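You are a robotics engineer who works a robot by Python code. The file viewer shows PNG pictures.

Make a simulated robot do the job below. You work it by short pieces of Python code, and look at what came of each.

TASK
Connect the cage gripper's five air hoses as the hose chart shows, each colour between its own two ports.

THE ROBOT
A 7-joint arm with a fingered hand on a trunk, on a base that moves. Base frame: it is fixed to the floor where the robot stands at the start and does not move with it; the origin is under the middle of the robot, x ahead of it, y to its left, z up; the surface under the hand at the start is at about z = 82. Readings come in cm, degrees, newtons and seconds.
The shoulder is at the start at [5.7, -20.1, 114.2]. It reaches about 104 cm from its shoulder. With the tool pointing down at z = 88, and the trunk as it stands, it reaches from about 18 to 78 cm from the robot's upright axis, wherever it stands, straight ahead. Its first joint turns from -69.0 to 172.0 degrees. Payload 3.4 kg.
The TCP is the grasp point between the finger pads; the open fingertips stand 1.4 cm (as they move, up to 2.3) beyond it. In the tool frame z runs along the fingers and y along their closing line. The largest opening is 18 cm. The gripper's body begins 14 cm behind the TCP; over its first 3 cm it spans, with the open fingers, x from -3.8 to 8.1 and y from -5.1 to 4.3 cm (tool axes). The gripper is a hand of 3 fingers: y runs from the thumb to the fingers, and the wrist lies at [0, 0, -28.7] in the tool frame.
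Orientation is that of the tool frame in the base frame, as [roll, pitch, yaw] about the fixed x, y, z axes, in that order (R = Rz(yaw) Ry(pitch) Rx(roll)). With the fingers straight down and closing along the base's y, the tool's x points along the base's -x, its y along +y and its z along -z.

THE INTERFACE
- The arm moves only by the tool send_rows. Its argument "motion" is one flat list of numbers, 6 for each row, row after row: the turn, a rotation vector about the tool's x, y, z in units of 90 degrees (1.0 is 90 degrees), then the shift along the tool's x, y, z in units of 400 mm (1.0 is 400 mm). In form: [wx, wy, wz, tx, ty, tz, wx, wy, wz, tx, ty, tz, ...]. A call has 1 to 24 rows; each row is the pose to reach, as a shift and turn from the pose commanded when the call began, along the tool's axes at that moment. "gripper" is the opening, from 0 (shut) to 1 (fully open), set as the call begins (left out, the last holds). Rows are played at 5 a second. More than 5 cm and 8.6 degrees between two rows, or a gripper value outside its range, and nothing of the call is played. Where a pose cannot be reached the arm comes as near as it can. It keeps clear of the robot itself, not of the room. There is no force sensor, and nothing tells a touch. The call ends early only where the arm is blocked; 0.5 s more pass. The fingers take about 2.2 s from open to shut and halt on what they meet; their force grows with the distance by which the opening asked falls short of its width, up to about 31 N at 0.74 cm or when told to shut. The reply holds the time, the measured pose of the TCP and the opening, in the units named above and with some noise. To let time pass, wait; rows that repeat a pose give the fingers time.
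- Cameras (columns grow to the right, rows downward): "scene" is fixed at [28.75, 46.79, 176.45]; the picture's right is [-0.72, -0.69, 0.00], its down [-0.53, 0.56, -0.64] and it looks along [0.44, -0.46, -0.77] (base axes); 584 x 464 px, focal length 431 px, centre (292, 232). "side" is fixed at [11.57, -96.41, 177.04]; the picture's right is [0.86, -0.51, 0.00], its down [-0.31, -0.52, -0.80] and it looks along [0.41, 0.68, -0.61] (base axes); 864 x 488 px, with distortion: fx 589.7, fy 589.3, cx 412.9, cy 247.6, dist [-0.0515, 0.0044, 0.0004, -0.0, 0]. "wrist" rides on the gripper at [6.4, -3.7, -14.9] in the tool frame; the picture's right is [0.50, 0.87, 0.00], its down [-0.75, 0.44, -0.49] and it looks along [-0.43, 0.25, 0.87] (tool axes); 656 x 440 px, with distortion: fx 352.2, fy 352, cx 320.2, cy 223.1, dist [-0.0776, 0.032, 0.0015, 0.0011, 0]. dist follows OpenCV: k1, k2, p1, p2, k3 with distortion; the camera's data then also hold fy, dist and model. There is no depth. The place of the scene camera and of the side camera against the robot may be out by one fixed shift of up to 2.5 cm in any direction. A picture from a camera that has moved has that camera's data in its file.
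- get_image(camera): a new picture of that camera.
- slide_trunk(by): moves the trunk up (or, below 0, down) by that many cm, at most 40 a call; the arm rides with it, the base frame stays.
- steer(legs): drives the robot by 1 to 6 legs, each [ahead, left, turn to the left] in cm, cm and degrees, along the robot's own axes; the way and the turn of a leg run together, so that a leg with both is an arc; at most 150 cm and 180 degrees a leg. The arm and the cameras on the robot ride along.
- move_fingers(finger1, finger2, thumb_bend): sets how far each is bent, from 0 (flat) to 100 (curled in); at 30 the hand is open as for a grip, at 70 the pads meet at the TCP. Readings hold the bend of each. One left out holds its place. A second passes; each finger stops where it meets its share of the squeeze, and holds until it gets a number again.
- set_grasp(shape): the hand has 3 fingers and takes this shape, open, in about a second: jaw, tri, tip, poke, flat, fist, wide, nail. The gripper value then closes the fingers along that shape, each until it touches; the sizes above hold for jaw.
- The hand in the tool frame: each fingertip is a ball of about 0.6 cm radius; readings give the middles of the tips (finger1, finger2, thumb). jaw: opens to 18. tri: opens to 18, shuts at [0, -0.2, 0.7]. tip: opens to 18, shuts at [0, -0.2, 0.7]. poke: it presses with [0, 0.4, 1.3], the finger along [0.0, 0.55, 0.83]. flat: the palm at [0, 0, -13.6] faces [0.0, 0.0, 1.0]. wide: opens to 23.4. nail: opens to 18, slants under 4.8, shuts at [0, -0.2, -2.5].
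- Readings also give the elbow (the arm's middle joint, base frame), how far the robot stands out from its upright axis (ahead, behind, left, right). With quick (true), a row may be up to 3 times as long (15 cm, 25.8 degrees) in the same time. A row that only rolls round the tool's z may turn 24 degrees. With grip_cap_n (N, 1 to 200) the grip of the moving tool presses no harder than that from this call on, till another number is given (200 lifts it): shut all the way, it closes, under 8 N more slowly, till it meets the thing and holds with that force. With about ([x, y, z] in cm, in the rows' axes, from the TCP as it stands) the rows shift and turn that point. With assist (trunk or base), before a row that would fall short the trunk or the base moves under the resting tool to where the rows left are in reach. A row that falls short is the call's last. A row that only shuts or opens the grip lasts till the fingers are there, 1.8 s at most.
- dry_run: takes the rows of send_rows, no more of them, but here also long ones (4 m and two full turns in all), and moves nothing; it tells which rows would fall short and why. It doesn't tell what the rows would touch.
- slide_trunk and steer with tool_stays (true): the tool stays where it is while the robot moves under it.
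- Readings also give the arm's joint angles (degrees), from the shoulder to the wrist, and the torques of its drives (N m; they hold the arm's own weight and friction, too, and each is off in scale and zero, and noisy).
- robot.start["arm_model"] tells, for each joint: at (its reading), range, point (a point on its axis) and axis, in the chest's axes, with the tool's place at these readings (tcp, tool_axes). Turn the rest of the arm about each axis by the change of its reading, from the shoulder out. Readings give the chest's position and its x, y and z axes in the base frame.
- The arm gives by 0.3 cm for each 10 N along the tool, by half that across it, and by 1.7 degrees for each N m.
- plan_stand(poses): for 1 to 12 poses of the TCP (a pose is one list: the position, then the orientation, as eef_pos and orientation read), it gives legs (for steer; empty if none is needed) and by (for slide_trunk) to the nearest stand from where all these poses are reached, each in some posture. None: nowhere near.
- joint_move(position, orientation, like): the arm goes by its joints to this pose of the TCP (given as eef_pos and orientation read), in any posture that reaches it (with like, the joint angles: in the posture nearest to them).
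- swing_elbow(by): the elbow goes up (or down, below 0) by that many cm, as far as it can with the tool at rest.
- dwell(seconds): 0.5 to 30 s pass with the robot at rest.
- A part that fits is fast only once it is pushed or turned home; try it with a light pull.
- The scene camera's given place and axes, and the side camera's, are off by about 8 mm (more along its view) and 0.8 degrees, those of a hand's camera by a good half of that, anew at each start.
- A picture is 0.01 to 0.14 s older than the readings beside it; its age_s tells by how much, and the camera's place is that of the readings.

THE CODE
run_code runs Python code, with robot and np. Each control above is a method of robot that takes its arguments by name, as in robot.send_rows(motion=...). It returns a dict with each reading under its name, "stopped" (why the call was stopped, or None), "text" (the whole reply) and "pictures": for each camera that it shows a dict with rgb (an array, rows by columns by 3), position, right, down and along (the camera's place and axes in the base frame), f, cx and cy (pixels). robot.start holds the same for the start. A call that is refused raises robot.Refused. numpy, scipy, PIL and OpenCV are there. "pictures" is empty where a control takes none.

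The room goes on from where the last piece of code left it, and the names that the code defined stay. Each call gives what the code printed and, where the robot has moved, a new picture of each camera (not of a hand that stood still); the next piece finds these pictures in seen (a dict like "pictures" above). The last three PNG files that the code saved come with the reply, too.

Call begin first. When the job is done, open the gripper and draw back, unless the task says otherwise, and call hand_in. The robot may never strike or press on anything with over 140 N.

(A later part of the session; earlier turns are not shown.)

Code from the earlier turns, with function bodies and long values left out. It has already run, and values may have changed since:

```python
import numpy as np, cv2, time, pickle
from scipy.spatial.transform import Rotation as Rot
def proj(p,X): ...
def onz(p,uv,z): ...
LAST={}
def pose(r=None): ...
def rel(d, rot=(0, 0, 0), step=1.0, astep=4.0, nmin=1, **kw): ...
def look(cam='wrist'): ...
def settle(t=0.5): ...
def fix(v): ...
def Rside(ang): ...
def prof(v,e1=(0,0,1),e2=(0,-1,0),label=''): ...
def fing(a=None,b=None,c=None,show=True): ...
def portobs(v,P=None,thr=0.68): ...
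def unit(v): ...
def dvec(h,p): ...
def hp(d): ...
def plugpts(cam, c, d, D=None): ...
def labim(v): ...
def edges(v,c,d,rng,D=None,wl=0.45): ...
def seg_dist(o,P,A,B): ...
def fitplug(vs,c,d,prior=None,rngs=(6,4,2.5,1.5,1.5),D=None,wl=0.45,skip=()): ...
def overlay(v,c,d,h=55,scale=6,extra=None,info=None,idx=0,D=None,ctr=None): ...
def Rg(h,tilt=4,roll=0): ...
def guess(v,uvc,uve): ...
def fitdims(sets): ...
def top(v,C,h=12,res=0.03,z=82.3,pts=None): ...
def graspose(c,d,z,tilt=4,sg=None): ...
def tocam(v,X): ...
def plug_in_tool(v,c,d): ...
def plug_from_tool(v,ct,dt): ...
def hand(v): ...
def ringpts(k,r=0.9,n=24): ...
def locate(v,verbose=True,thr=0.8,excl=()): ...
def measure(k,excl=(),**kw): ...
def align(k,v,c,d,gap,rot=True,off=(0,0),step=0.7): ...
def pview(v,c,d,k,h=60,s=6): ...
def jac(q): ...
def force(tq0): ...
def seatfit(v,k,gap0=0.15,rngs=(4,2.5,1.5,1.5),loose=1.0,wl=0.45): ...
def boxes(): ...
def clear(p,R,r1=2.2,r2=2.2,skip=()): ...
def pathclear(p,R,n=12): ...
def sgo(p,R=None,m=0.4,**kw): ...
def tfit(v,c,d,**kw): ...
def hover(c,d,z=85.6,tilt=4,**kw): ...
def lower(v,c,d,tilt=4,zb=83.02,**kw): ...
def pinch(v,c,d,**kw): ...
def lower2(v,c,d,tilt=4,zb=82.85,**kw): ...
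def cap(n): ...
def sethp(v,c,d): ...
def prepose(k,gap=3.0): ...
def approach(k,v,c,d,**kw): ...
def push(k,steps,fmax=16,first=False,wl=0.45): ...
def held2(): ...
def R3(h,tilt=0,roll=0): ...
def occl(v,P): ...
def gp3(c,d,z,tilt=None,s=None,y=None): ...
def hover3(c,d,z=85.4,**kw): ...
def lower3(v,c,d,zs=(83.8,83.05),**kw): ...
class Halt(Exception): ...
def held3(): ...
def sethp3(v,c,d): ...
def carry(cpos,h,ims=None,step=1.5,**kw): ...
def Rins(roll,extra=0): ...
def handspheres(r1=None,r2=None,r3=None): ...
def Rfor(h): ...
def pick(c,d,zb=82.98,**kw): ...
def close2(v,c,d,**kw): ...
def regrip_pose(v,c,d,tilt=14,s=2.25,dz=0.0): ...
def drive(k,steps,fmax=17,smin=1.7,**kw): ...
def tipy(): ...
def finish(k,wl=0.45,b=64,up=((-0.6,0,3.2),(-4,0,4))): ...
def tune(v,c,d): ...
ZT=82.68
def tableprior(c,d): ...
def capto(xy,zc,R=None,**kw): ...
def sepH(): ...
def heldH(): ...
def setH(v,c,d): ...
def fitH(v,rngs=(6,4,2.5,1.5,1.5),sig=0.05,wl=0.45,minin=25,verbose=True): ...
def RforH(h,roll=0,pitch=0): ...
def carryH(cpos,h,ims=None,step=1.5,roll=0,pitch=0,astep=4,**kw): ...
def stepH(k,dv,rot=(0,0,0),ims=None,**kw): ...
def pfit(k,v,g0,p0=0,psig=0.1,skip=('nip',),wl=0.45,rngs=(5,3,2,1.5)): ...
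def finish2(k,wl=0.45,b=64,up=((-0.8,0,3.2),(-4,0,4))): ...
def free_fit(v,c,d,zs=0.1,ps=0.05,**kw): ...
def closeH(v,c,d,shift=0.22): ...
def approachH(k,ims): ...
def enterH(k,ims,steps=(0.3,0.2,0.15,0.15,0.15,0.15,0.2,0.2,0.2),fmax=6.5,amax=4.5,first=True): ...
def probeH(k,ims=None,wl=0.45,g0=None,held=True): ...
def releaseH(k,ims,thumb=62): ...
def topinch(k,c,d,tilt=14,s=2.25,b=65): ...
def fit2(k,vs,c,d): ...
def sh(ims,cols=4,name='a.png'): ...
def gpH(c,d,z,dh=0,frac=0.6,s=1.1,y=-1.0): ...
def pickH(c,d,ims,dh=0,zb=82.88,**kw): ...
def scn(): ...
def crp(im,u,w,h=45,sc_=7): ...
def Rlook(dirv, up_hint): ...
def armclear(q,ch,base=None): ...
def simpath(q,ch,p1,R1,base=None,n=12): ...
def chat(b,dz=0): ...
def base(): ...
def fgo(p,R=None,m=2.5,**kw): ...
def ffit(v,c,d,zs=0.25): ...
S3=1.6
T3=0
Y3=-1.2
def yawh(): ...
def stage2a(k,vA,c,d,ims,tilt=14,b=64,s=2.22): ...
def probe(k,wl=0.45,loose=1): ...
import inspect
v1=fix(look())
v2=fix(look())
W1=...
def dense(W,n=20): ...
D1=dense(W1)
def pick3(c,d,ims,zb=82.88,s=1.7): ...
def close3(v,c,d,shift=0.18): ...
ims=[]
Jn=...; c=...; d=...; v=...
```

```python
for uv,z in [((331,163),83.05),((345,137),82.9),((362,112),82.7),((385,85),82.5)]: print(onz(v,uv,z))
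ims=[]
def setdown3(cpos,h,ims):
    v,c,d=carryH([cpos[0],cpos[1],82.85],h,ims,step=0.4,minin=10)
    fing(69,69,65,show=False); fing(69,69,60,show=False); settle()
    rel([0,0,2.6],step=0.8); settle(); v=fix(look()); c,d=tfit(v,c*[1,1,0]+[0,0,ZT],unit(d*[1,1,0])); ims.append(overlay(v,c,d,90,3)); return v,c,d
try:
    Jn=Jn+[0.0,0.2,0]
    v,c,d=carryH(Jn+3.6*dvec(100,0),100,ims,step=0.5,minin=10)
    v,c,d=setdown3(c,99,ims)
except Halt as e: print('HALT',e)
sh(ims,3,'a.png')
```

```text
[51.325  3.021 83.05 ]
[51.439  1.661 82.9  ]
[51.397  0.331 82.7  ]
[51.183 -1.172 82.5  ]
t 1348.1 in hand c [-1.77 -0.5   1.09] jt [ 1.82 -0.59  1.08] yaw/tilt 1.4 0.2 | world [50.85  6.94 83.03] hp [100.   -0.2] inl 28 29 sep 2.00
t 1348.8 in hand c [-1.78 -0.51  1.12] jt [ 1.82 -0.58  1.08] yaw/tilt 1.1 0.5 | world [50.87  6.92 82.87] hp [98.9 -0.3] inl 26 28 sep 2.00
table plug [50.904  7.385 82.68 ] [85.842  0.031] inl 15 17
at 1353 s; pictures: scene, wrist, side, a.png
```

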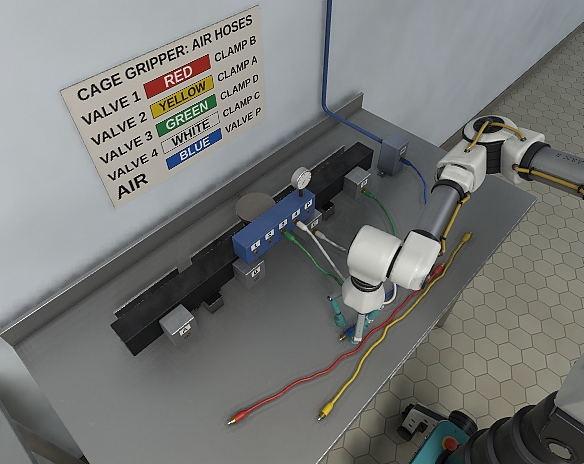

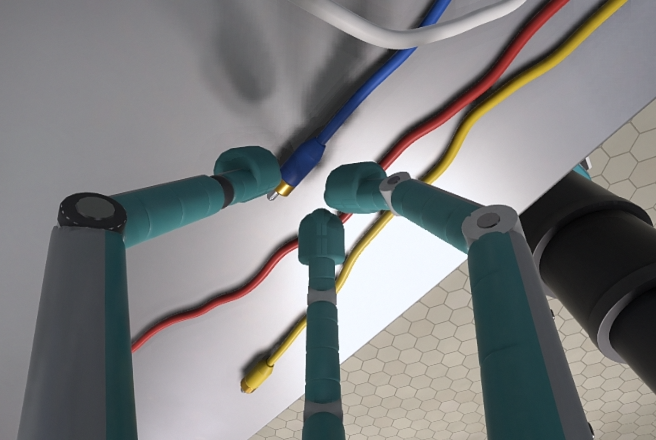

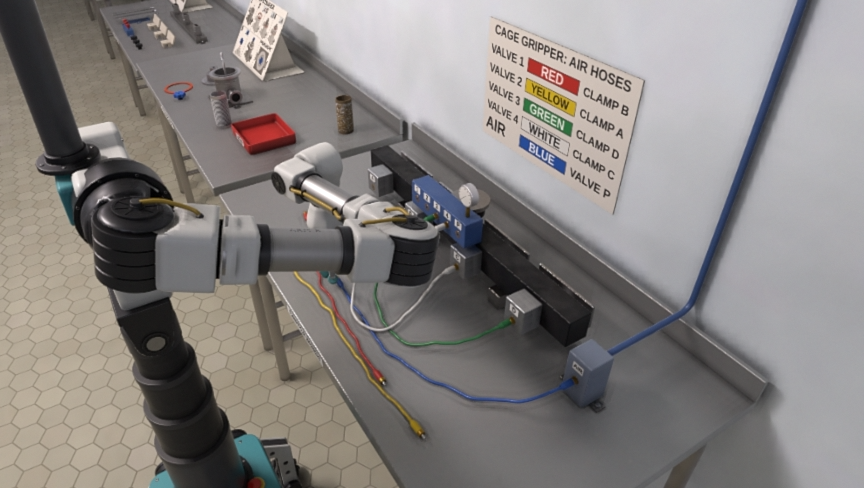

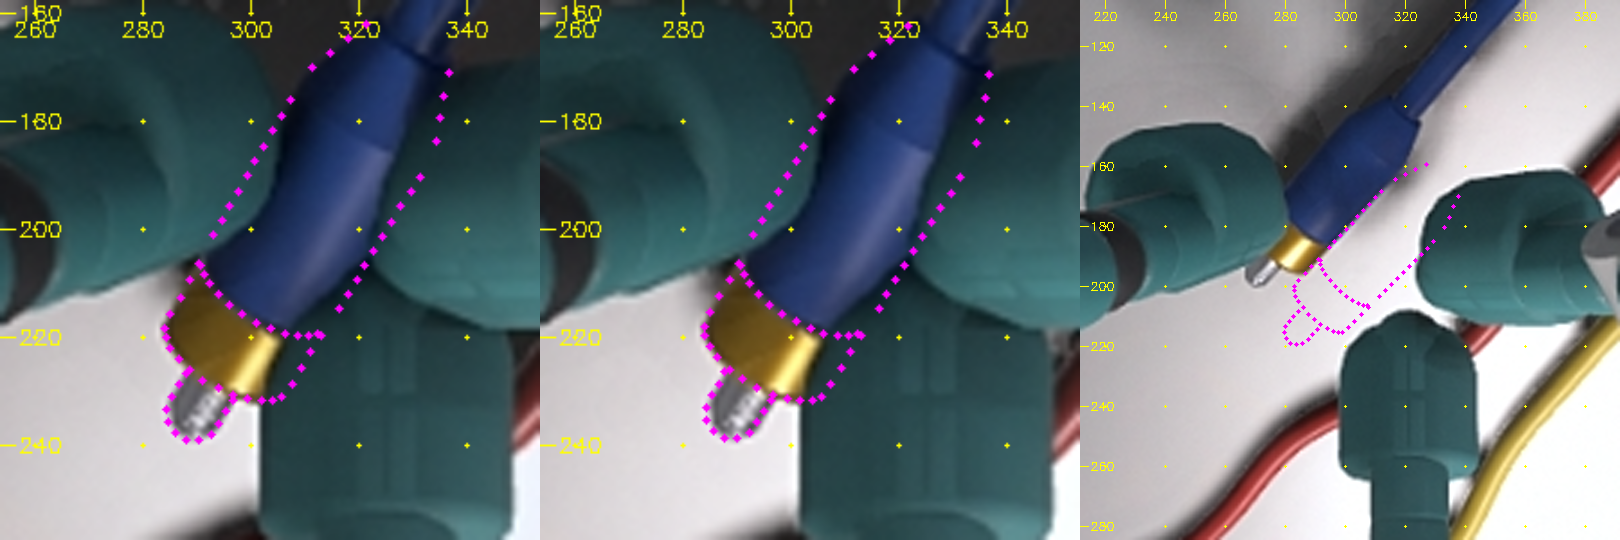

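```python
from scipy.ndimage import map_coordinates
def cmask(rgb,col):
    r,g,b=[rgb[...,i].astype(float) for i in range(3)]
    if col=='blue': return (b-r)/(b+r+20)
    if col=='red': return (r-(g+b)/2)/(r+(g+b)/2+20)
    if col=='yellow': return ((r+g)/2-b)/((r+g)/2+b+20)
def kink(v,c,d,col,ss=(0.5,0.9,1.3,1.7,2.1)):
    M=cmask(v['rgb'],col); J=c-3.6*d; n=np.array([-d[1],d[0],0]); n/=np.linalg.norm(n); out=[]; o0=0
    for s in ss:
        us=np.linspace(-0.9,0.9,61)+o0; P=np.array([J-d*s+n*u for u in us]); P[:,2]=82.68-0.06*s
        uv=np.array([np.ravel(proj(v,p))[:2] for p in P]); m=map_coordinates(M,[uv[:,1],uv[:,0]],order=1)
        w=(m>0.55*m.max()); o0=us[w].mean(); out.append((s,o0,w.sum()*0.03,m.max()))
    o=np.array(out); a=np.polyfit(o[:,0],o[:,1],1); k_=-np.degrees(np.arctan(a[0]))
    print('kink %.1f'%k_,'off0 %.2f'%a[1],np.round(o[:,1],2),'w',np.round(o[:,2],2)); return k_
c,d=guess(v,(282,190),(320,142)); c,d=tfit(v,c,d); dh=kink(v,c,d,'blue')
sh([overlay(v,c,d,70,5)],1,'a.png')
```

```text
table plug [52.247  6.823 82.701] [86.256 -0.296] inl 47 47
kink 0.6 off0 -0.03 [-0.03 -0.04 -0.04 -0.06 -0.04] w [0.51 0.54 0.57 0.54 0.54]
at 1353 s; pictures: a.png
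```

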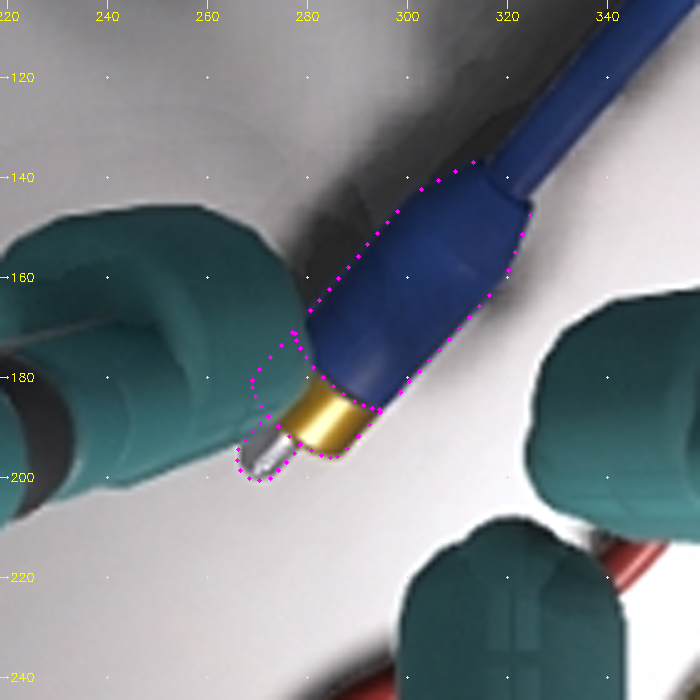

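```python
handfit=fitH; ims=[]
def gripH(c,d,dh,ims,zb=82.86,s=1.2):
    fing(69,69,62,show=False); settle(1.0)
    v,c,d=pickH(c,d,ims,dh=dh,zb=zb,s=s)
    v,c,d=closeH(v,c,d); ims.append(overlay(v,c,d,70,4)); return v,c,d
try:
    v,c,d=gripH(c,d,0,ims)
except Halt as e: print('HALT',e)
sh(ims,3,'a.png')
```

```text
clear [(15.99, 'plug3', 42), (16.57, 'plug4', 49), (17.89, 'plugC', 42)]
table plug [52.319  6.788 82.708] [86.253 -0.601] inl 55 56
table plug [52.279  6.832 82.681] [86.041 -0.279] inl 59 60
  in tool (array([-4.824, -1.014,  1.723]), array([-1.   , -0.005,  0.002])) tcp [50.958  2.088 84.418] [18.7, -0.84, 8.61, 2.97] [[0.8, 0.38, 0.59], [-0.79, 0.46, 0.71], [0.0, -2.47, 0.72]]
table plug [52.282  6.823 82.698] [86.303 -0.46 ] inl 58 60
  in tool (array([-4.895, -0.956,  1.007]), array([-1.   , -0.001,  0.005])) tcp [51.016  2.002 83.721] [18.95, -0.44, 8.77, 2.99] [[0.8, 0.38, 0.59], [-0.79, 0.46, 0.71], [0.0, -2.47, 0.72]]
(71, 71, 71) [[0.46, 0.55, 0.77], [-0.53, 0.65, 0.74], [-0.07, -1.01, 0.99]] [70.0, 70.0, 70.0] None
[[0.46, 0.55, 0.77], [-0.53, 0.65, 0.74], [0.01, -1.05, 0.77]] sep 1.65
table plug [52.101  6.833 82.69 ] [91.085  0.044] inl 31 38
  grip in tool [-4.862 -0.612  0.953] [-0.997  0.082 -0.004] joint [-1.274 -0.909  0.968]
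at 1364 s; pictures: scene, wrist, side, a.png
```

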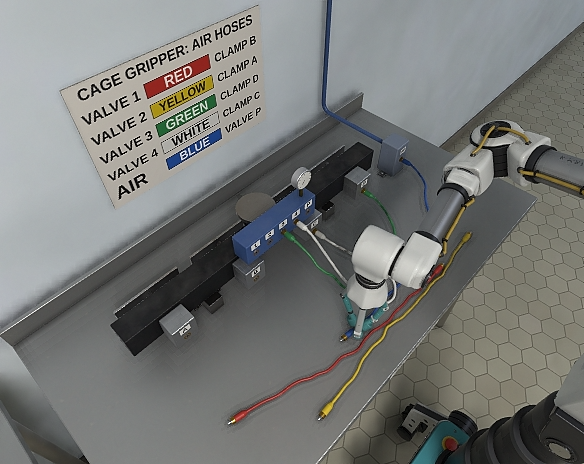

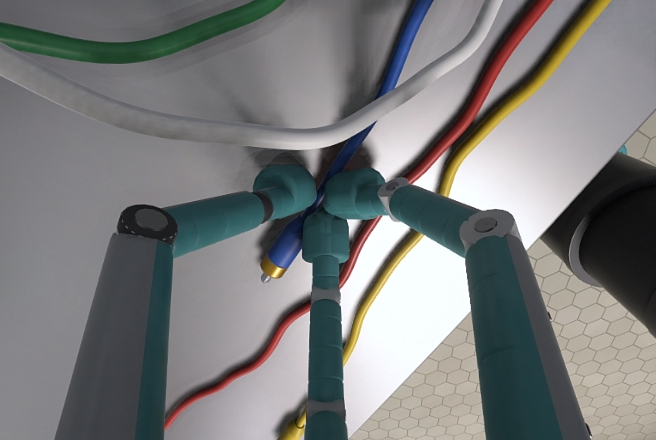

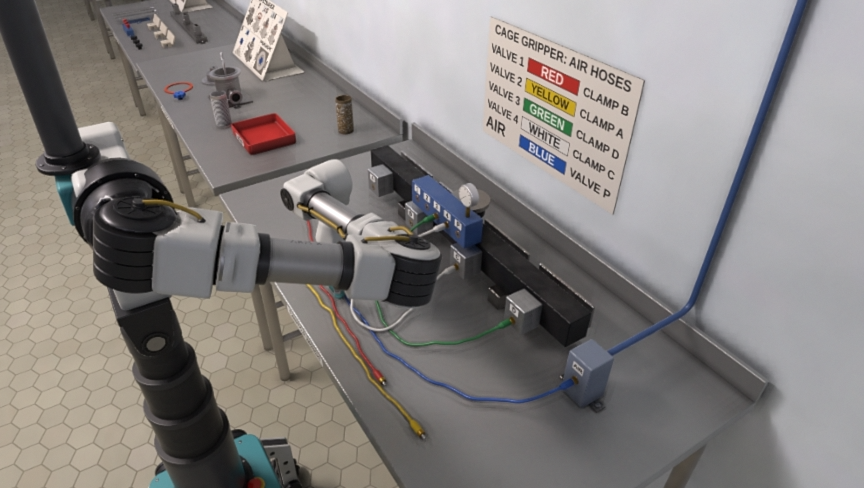

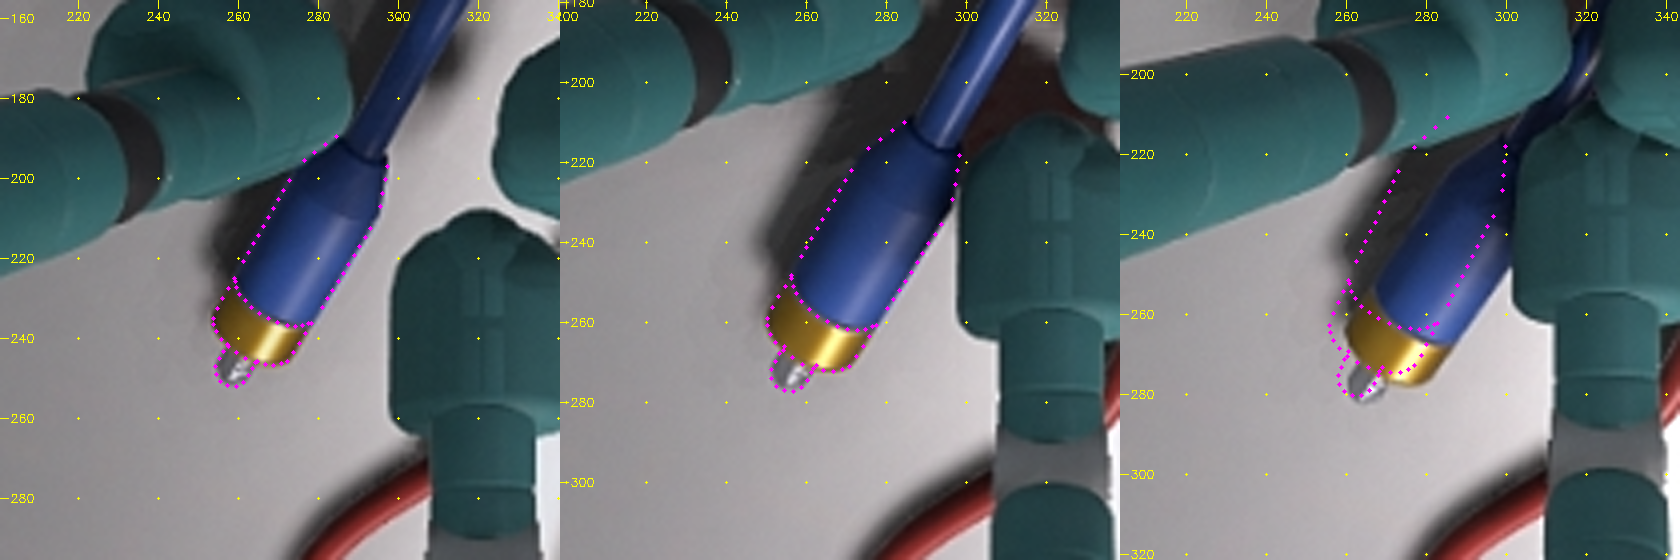

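```python
def refitH(v,cx):
    c,d=plug_from_tool(v,np.array([cx,-0.42,0.98]),unit(np.array([-1,-0.03,0.])))
    c,d=tfit(v,c,d); setH(v,c,d); return c,d
def closeH(v,c,d,shift=0.22):
    cx=plug_in_tool(v,c,d)[0][0]; t,R=hand(v); rel(R@np.array([0,-shift,0]),step=0.2); settle()
    fing(71,71,71); settle(); print(LAST['fingertips'],'sep %.2f'%sepH())
    if not heldH(): raise Halt('no grip')
    v=fix(look()); c,d=refitH(v,cx); return v,c,d
ims=[]
v=fix(look()); c,d=refitH(v,-4.88); ims.append(overlay(v,c,d,50,3))
def liftH(ims,steps=(0.5,0.5,0.7)):
    for dz in steps:
        rel([0,0,dz],step=0.3); settle(); v=fix(look()); c,d=fitH(v); ims.append(overlay(v,c,d,50,3))
        if hp(d)[1]<-10: raise Halt('droop')
    return v,c,d
try: v,c,d=liftH(ims)
except Halt as e: print('HALT',e)
sh(ims,4,'a.png')
```

```text
table plug [51.848  6.863 82.749] [84.414  0.326] inl 52 53
  grip in tool [-4.876 -0.357  0.894] [-0.999 -0.034 -0.009] joint [-1.278 -0.236  0.927]
t 1365.3 in hand c [-4.84 -0.28  1.07] jt [-1.24 -0.25  0.91] yaw/tilt -0.4 2.6 | world [51.8   6.95 83.09] hp [85.9 -2.7] inl 52 54 sep 1.65
t 1368.5 in hand c [-4.81 -0.33  1.01] jt [-1.21 -0.25  0.89] yaw/tilt -1.2 1.9 | world [51.83  6.9  83.63] hp [85.1 -2. ] inl 52 53 sep 1.65
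t 1370.5 in hand c [-4.82 -0.34  1.02] jt [-1.22 -0.27  0.89] yaw/tilt -1.2 2.1 | world [51.9   6.9  84.34] hp [85.2 -2.3] inl 54 54 sep 1.65
at 1371 s; pictures: scene, wrist, side, a.png
```

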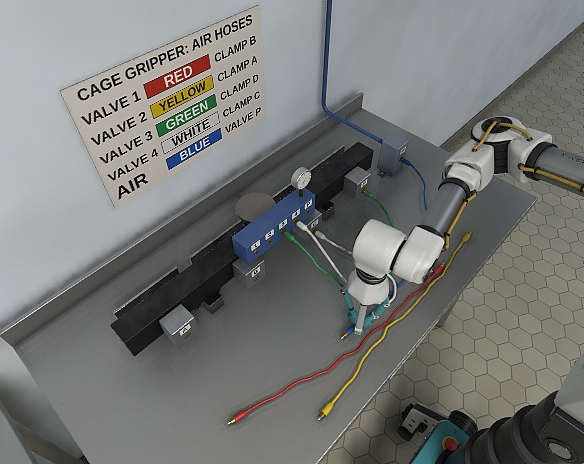

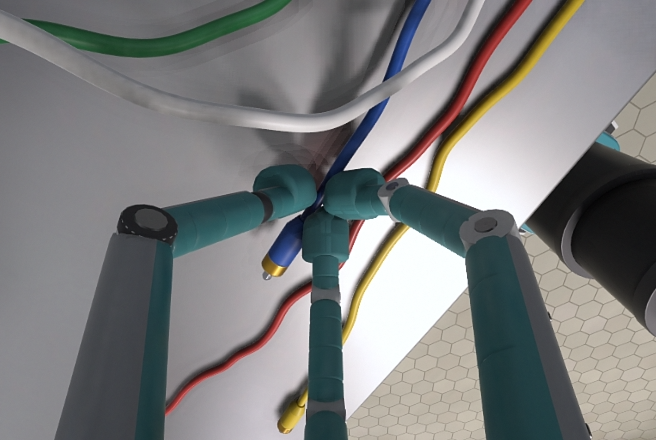

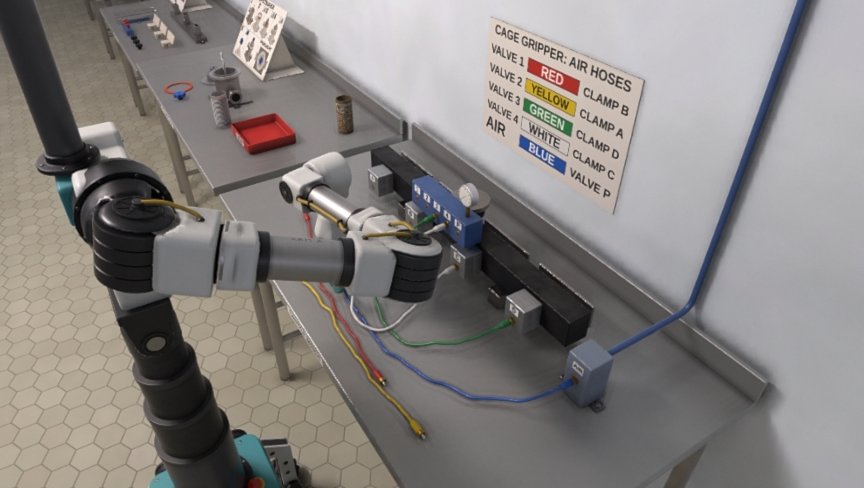

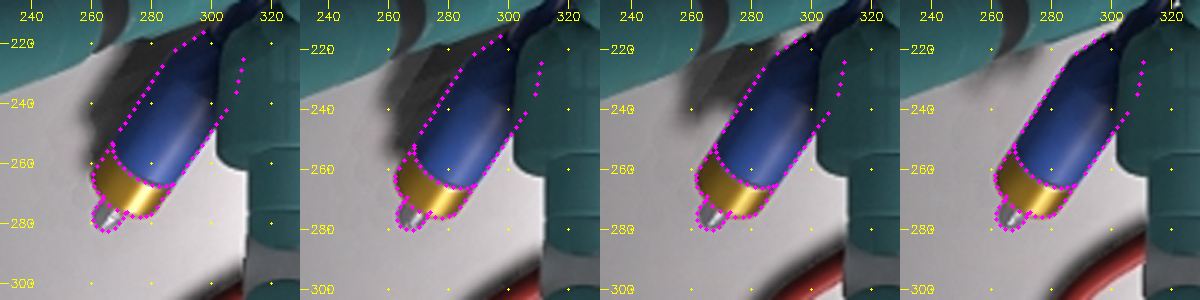

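```python
ims=[]
try:
    v,c,d=carryH([48.5,6.3,86.3],87,ims,step=1.0)
    v,c,d=carryH([45,3.5,88],85,ims,step=1.0)
except Halt as e: print('HALT',e)
sh(ims,4,'a.png')
```

```text
t 1371.8 in hand c [-4.82 -0.29  1.01] jt [-1.23 -0.26  0.89] yaw/tilt -0.5 1.9 | world [48.43  6.29 86.5 ] hp [87.3 -0. ] inl 53 53 sep 1.65
t 1374.4 in hand c [-4.82 -0.3   0.98] jt [-1.22 -0.26  0.89] yaw/tilt -0.6 1.4 | world [44.8   3.27 87.97] hp [85.1  0.4] inl 53 53 sep 1.65
at 1375 s; pictures: scene, wrist, side, a.png
```

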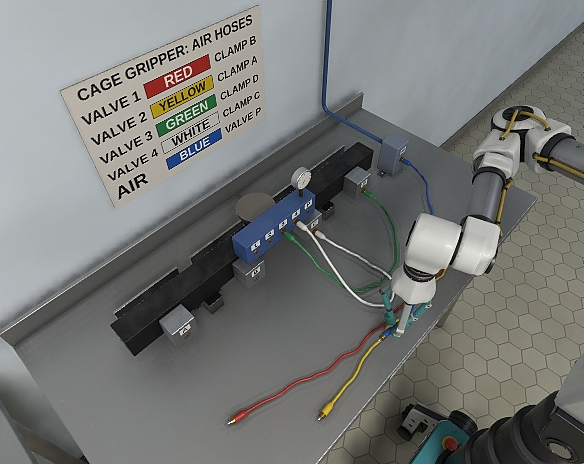

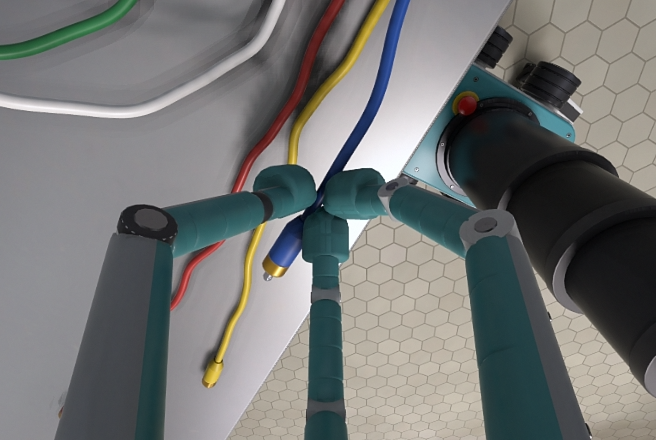

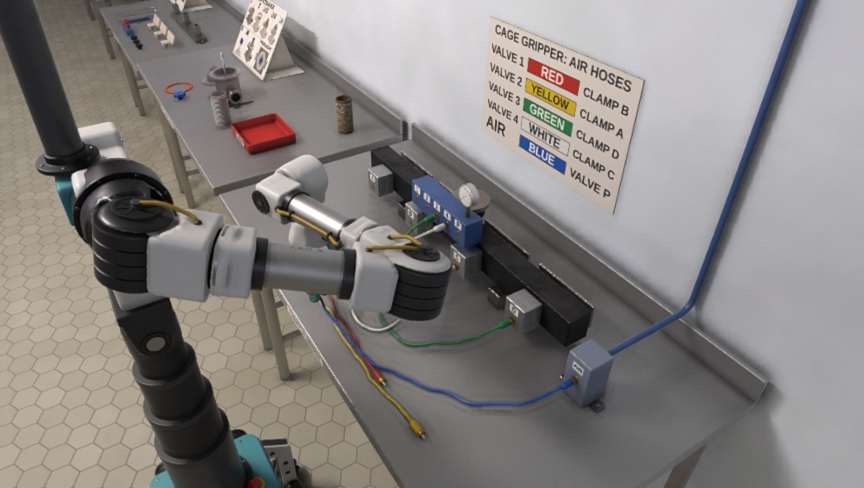

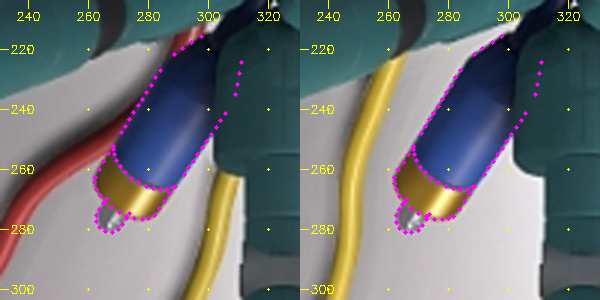

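```python
ims=[]; k='P'
try:
    v,c,d=carryH([45,0,96],85,ims,step=1.2)
    v,c,d=carryH([53,-3,100],65,ims,step=1.2)
    v,c,d=carryH([62,-7,99.5],35,ims,step=1.2)
except Halt as e: print('HALT',e)
sh(ims,4,'a.png'); print(LAST['joint angles'])
```

```text
t 1376.8 in hand c [-4.81 -0.37  0.9 ] jt [-1.22 -0.26  0.89] yaw/tilt -1.6 0.2 | world [44.87 -0.05 96.09] hp [84.2  1.6] inl 53 54 sep 1.65
t 1379.0 in hand c [-4.82 -0.41  0.8 ] jt [-1.22 -0.26  0.89] yaw/tilt -2.3 -1.4 | world [ 53.17  -3.09 100.13] hp [64.   1.3] inl 52 52 sep 1.55
t 1381.8 in hand c [-4.85 -0.37  0.81] jt [-1.25 -0.27  0.91] yaw/tilt -1.7 -1.6 | world [61.84 -7.03 99.46] hp [35.8  0.4] inl 52 52 sep 1.55
[88.2, 37.6, -84.1, 122.5, 90.9, -95.8, -42.6]
at 1383 s; pictures: scene, wrist, side, a.png
```

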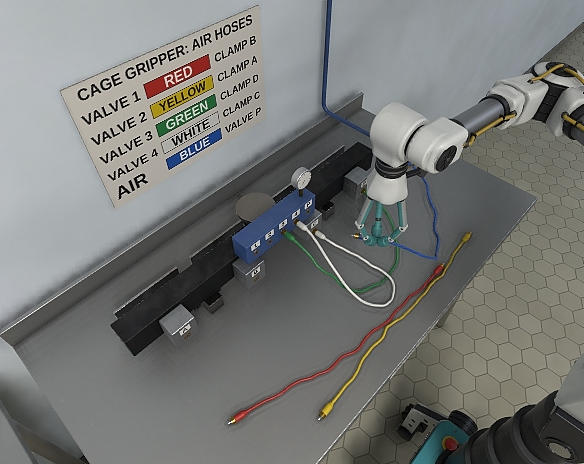

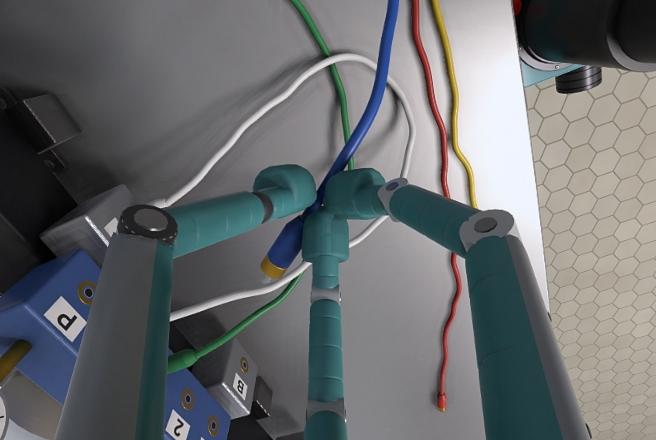

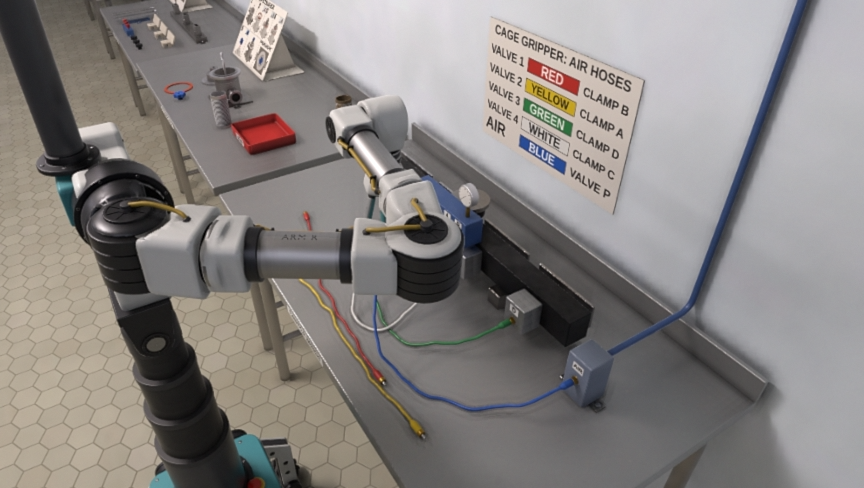

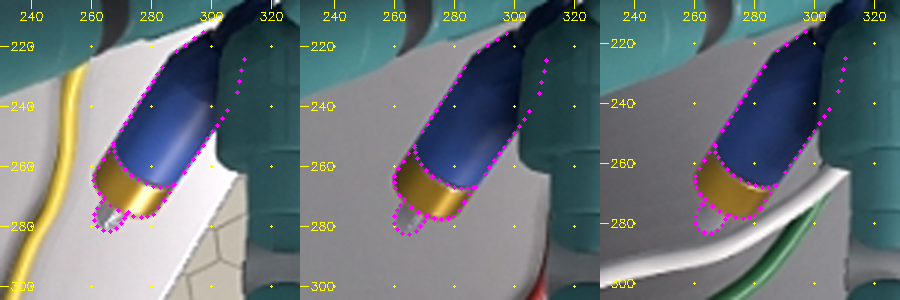

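```python
ims=[]
try:
    v,c,d=carryH([69,-8.2,97.5],10,ims,step=1.2)
    v,c,d=carryH([73.7,-7.95,95.6],0,ims,step=1.0)
    v,c,d=approachH(k,ims)
except Halt as e: print('HALT',e)
sh(ims[2:],4,'a.png'); print(clear(pose()[0]+[1.3,0,0],pose()[1]))
```

```text
t 1384.5 in hand c [-4.89 -0.19  0.8 ] jt [-1.29 -0.22  0.94] yaw/tilt 0.4 -2.3 | world [69.08 -7.94 97.55] hp [12.3  0.6] inl 52 53 sep 1.62
t 1386.4 in hand c [-4.86 -0.15  0.7 ] jt [-1.27 -0.18  0.93] yaw/tilt 0.5 -3.7 | world [73.64 -7.98 95.6 ] hp [0.  1.5] inl 52 53 sep 1.62
locate ['B', '2', 'P'] [ 0.016  0.006 -0.002  0.048 -0.023 -0.075] res [-0.04  0.04 -0.    0.06  0.02 -0.07]
t 1387.0 in hand c [-4.86 -0.17  0.7 ] jt [-1.27 -0.19  0.93] yaw/tilt 0.3 -3.6 | world [73.68 -7.99 95.61] hp [-0.2  1.4] inl 52 53 sep 1.62
  port P collar gap 3.21 tip off y,z [-0.041  0.1  ] collar off [-0.038  0.08 ] hp [-0.232  1.431]
  move [1.034 0.031 0.04 ] rot [0.002 1.431 0.132]
locate ['2', 'P'] [-0.024  0.01   0.03   0.031  0.     0.004] res [ 0.02  0.02 -0.01 -0.02]
t 1388.6 in hand c [-4.83 -0.21  0.64] jt [-1.25 -0.19  0.93] yaw/tilt -0.3 -4.7 | world [74.67 -7.99 95.58] hp [-0.9  1. ] inl 51 52 sep 1.62
  port P collar gap 2.22 tip off y,z [-0.049  0.062] collar off [-0.037  0.048] hp [-0.892  0.98 ]
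  move [ 0.671  0.05  -0.062] rot [0. 0. 0.]
locate ['2', 'P'] [-0.182 -0.095 -0.029  0.003  0.065 -0.022] res [ 0.03  0.05 -0.03 -0.09]
t 1389.8 in hand c [-4.84 -0.21  0.65] jt [-1.25 -0.19  0.93] yaw/tilt -0.4 -4.5 | world [75.31 -7.93 95.57] hp [-1.   0.8] inl 49 52 sep 1.62
  port P collar gap 1.58 tip off y,z [0.003 0.055] collar off [0.017 0.044] hp [-1.017  0.786]
[(0.05, 'gauge', 26), (0.4, 'valve', 22), (1.3, 'plug4', 19)]
at 1390 s; pictures: scene, wrist, side, a.png
```

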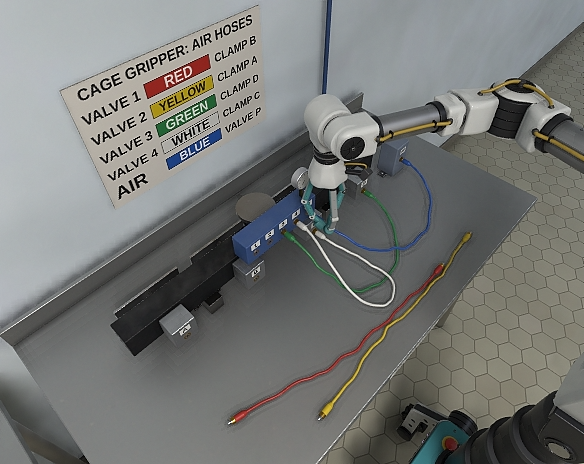

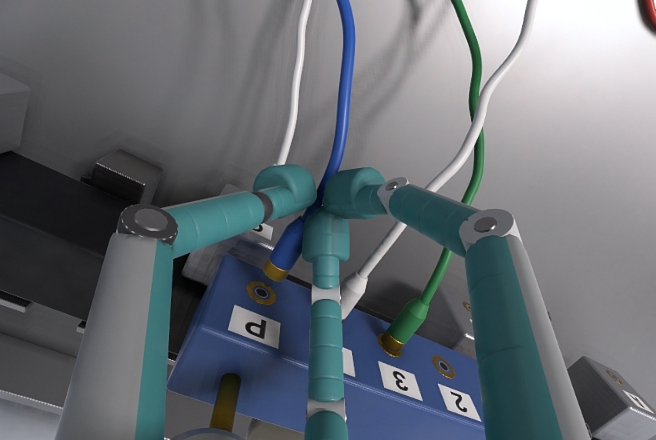

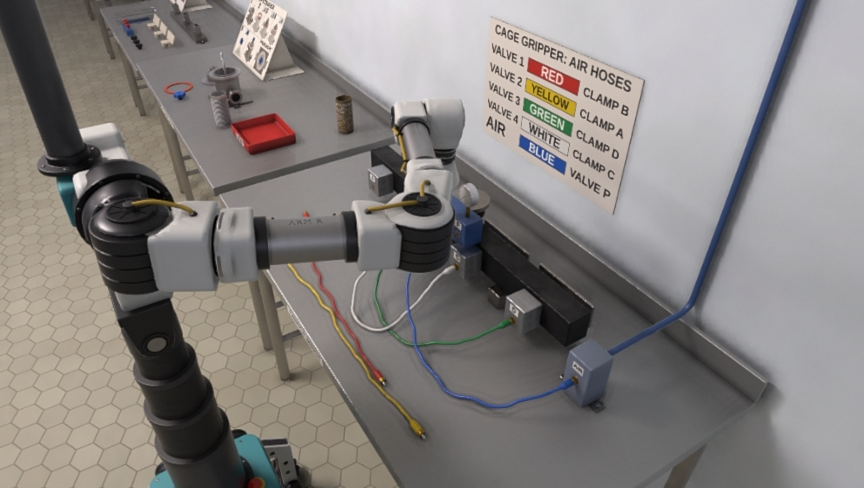

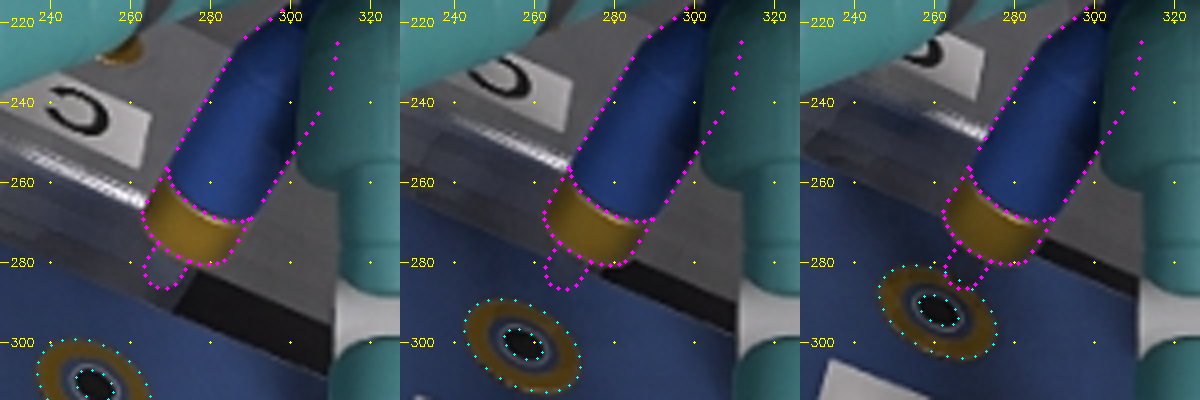

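```python
print(boxes() if callable(boxes) else boxes)
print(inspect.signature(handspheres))
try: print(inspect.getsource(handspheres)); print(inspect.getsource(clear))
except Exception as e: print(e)
s=look('scene'); s2=look('side')
sh([crp(s['rgb'],(315,200),45,7),crp(s2['rgb'],(460,205),45,7)],2,'a.png')
```

```text
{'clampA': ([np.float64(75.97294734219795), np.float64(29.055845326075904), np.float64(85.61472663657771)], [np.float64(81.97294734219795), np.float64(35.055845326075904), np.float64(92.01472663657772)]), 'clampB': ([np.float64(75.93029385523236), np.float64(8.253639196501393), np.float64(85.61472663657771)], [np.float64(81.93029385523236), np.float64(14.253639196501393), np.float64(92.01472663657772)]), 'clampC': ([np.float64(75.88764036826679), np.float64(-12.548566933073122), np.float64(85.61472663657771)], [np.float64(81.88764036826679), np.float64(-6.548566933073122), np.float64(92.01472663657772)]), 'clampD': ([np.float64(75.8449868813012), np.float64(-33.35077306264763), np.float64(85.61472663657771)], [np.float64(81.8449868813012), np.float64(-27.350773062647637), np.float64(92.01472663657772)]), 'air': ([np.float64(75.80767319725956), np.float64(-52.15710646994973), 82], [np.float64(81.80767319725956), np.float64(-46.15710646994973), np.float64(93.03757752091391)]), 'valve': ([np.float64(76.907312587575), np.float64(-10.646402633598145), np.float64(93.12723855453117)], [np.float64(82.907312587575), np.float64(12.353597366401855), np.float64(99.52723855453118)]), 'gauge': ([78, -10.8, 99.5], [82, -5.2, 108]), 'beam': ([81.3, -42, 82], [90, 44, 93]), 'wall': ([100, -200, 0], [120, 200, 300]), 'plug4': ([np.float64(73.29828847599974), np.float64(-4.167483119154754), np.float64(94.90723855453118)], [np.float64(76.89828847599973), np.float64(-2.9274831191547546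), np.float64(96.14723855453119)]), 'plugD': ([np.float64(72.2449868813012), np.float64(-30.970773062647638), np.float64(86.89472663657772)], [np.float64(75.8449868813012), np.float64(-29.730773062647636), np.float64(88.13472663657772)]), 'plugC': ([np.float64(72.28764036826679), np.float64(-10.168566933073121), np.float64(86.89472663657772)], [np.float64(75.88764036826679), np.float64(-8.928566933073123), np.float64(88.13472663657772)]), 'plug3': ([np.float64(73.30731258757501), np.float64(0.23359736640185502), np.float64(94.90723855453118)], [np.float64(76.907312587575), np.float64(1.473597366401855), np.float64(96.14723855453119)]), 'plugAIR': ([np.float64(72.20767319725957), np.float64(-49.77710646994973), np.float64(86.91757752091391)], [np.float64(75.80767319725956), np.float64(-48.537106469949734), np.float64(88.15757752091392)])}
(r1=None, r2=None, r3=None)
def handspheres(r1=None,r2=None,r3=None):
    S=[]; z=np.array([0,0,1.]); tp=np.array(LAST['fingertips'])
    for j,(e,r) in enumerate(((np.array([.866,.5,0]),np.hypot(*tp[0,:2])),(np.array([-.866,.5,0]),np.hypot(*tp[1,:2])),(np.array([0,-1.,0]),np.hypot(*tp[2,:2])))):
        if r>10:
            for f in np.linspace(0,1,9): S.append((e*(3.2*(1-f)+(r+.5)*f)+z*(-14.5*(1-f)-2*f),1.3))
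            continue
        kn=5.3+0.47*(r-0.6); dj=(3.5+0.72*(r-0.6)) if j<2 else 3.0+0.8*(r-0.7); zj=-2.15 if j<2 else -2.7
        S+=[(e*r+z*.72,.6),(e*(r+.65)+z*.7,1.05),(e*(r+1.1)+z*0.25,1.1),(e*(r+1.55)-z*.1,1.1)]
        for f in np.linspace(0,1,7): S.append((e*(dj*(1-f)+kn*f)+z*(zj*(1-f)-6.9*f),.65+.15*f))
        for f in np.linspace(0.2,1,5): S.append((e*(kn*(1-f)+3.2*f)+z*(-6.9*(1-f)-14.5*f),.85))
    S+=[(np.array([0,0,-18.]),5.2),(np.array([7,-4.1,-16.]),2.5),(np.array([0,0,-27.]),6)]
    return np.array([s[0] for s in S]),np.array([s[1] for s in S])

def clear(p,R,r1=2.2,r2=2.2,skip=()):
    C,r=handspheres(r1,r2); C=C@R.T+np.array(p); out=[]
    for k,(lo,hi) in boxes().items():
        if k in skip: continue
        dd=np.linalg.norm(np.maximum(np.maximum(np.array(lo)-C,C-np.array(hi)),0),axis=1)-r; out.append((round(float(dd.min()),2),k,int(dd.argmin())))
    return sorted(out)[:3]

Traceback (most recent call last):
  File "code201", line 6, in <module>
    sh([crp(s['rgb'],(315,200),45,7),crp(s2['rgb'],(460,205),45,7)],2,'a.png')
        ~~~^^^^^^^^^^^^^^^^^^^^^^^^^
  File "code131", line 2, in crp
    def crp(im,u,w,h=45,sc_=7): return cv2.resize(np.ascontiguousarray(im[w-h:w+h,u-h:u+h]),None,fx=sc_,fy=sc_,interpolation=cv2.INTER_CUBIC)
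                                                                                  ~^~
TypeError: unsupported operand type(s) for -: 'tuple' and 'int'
at 1390 s; pictures: none, as the robot has not moved
```

```python
ims=[]
try:
    v,c,d=enterH(k,ims)
except Halt as e: print('HALT',e)
sh(ims[-6:],3,'a.png')
```

```text
gap 1.28 off [ 0.09 -0.05] hp [-0.7  0.4] F [ 0.2 -0.3 -0.3] | c [-4.85 -0.2   0.68] jt [-1.26 -0.19  0.94] tips [ 0.46  0.55  0.77 -0.5   0.59  0.73  0.01 -1.05  0.77] tcp [70.82 -7.61 96.47]
gap 1.08 off [0.08 0.01] hp [-0.7  0.2] F [ 0.1 -0.2 -0.2] | c [-4.85 -0.2   0.68] jt [-1.26 -0.2   0.93] tips [ 0.46  0.55  0.77 -0.5   0.59  0.73  0.01 -1.05  0.77] tcp [71.02 -7.62 96.53]
gap 0.94 off [ 0.1  -0.05] hp [-0.5 -0.5] F [ 0.2 -0.1 -0.2] | c [-4.86 -0.2   0.72] jt [-1.27 -0.2   0.92] tips [ 0.46  0.55  0.77 -0.5   0.59  0.73  0.01 -1.05  0.77] tcp [71.15 -7.6  96.51]
gap 0.80 off [ 0.06 -0.11] hp [-0.7 -2.5] F [1.5 0.  0.1] | c [-4.85 -0.22  0.84] jt [-1.26 -0.21  0.92] tips [ 0.46  0.55  0.77 -0.5   0.59  0.73  0.01 -1.05  0.77] tcp [71.3  -7.62 96.57]
gap 0.74 off [ 0.05 -0.08] hp [-0.6 -1.8] F [ 2.7  0.  -0.2] | c [-4.81 -0.2   0.79] jt [-1.22 -0.2   0.91] tips [ 0.46  0.55  0.77 -0.46  0.54  0.64  0.01 -1.05  0.77] tcp [71.4  -7.65 96.55]
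gap 0.70 off [-0.    0.07] hp [-1.7 -0.2] F [4.2 0.1 0.1] | c [-4.74 -0.26  0.7 ] jt [-1.15 -0.19  0.93] tips [ 0.46  0.55  0.77 -0.46  0.54  0.64  0.01 -1.05  0.77] tcp [71.52 -7.64 96.62]
gap 0.61 off [ 0.07 -0.01] hp [-1.9  0.8] F [ 4.9 -0.1  0.2] | c [-4.62 -0.29  0.63] jt [-1.03 -0.21  0.92] tips [ 0.46  0.39  0.63 -0.4   0.56  0.62  0.01 -1.05  0.77] tcp [71.72 -7.54 96.47]
gap 0.54 off [0.04 0.03] hp [-1.6  0.5] F [5.5 0.  0.2] | c [-4.56 -0.28  0.65] jt [-0.97 -0.21  0.92] tips [ 0.55  0.37  0.72 -0.24  0.48  0.6   0.01 -1.05  0.77] tcp [71.85 -7.59 96.52]
gap 0.47 off [ 0.01 -0.  ] hp [-1.7  0.9] F [7.4 0.  0.3] | c [-4.46 -0.29  0.6 ] jt [-0.88 -0.21  0.92] tips [ 0.55  0.37  0.72 -0.24  0.48  0.6  -0.02 -0.93  0.83] tcp [72.01 -7.62 96.44]
at 1400 s; pictures: scene, wrist, side, a.png
```

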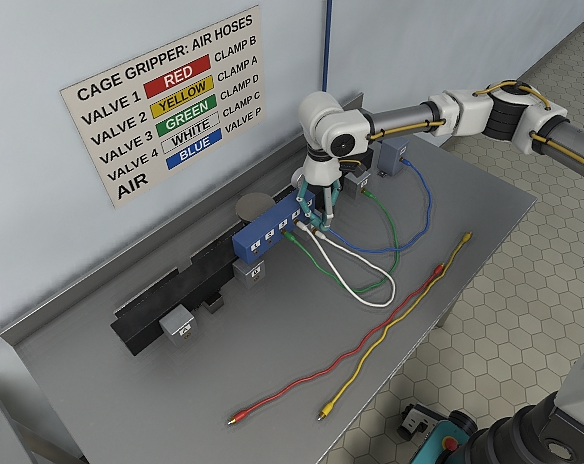

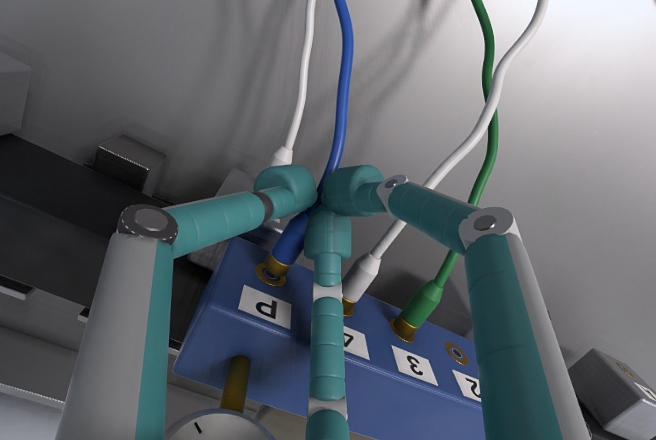

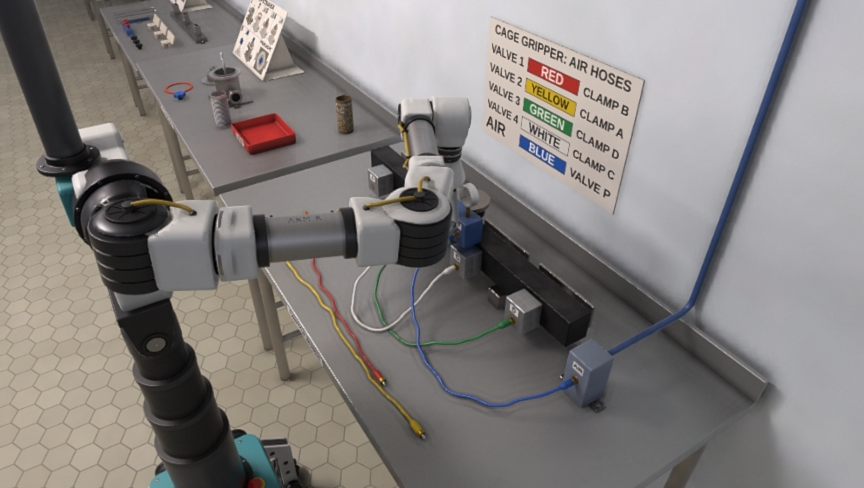

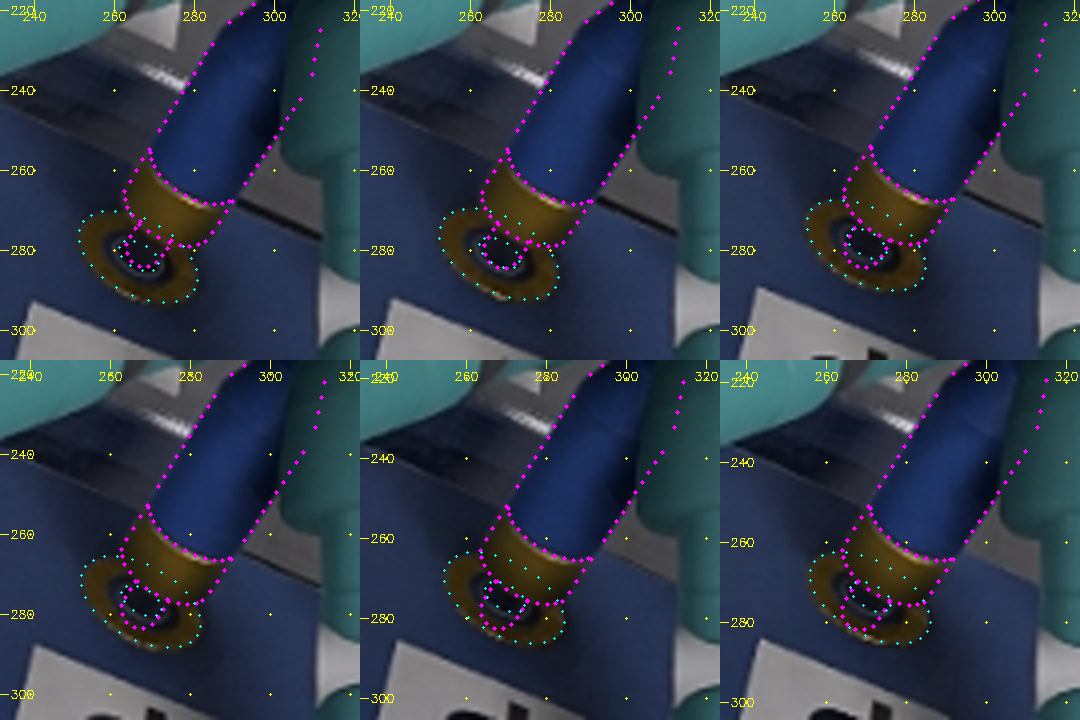

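```python
ims=[]
try:
    rel([0.14,0,0],step=0.25); settle(); v,c,d=probeH(k,ims)
    v,c,d=releaseH(k,ims); vA=v
except Halt as e: print('HALT',e)
sh(ims[-6:],4,'a.png')
```

```text
gap 0.45 off [ 0.01 -0.01] hp [-1.1  1. ] inl 31 31 F [8.4 0.1 0.6] | c [-4.42 -0.23  0.61] jt [-0.83 -0.19  0.92] tips [ 0.55  0.37  0.72 -0.24  0.48  0.6  -0.02 -0.93  0.83] sep 1.35 tcp [72.08 -7.67 96.44]
gap 0.45 off [ 0.05 -0.  ] hp [-1.6  0.2] inl 32 32 F [ 0.8  0.2 -0. ] | c [-4.59 -0.24  0.67] jt [-1.   -0.17  0.93] tips [ 0.55  0.37  0.72 -0.3   0.56  0.57 -0.02 -0.93  0.83] sep 1.40 tcp [71.9  -7.61 96.5 ]
gap 0.52 off [ 0.   -0.05] hp [1.6 5. ] inl 30 30 F [ 0.1 -0.1 -0.1] | c [-4.54 -0.31  0.72] jt [-0.99 -0.44  1.27] tips [ 0.76  0.55  0.67 -0.75  0.54  0.78 -0.04 -2.35  0.71] sep 2.90 tcp [71.89 -7.6  96.5 ]
gap 0.54 off [-0.   -0.05] hp [1.7 4.8] inl 40 40 F [ 0.3  0.  -1.2] | c [-6.52 -0.05  3.77] jt [-2.96 -0.19  4.3 ] tips [ 0.76  0.55  0.67 -0.75  0.54  0.78 -0.04 -2.35  0.71] sep 2.90 tcp [70.1  -7.84 99.67]
at 1408 s; pictures: scene, wrist, side, a.png
```

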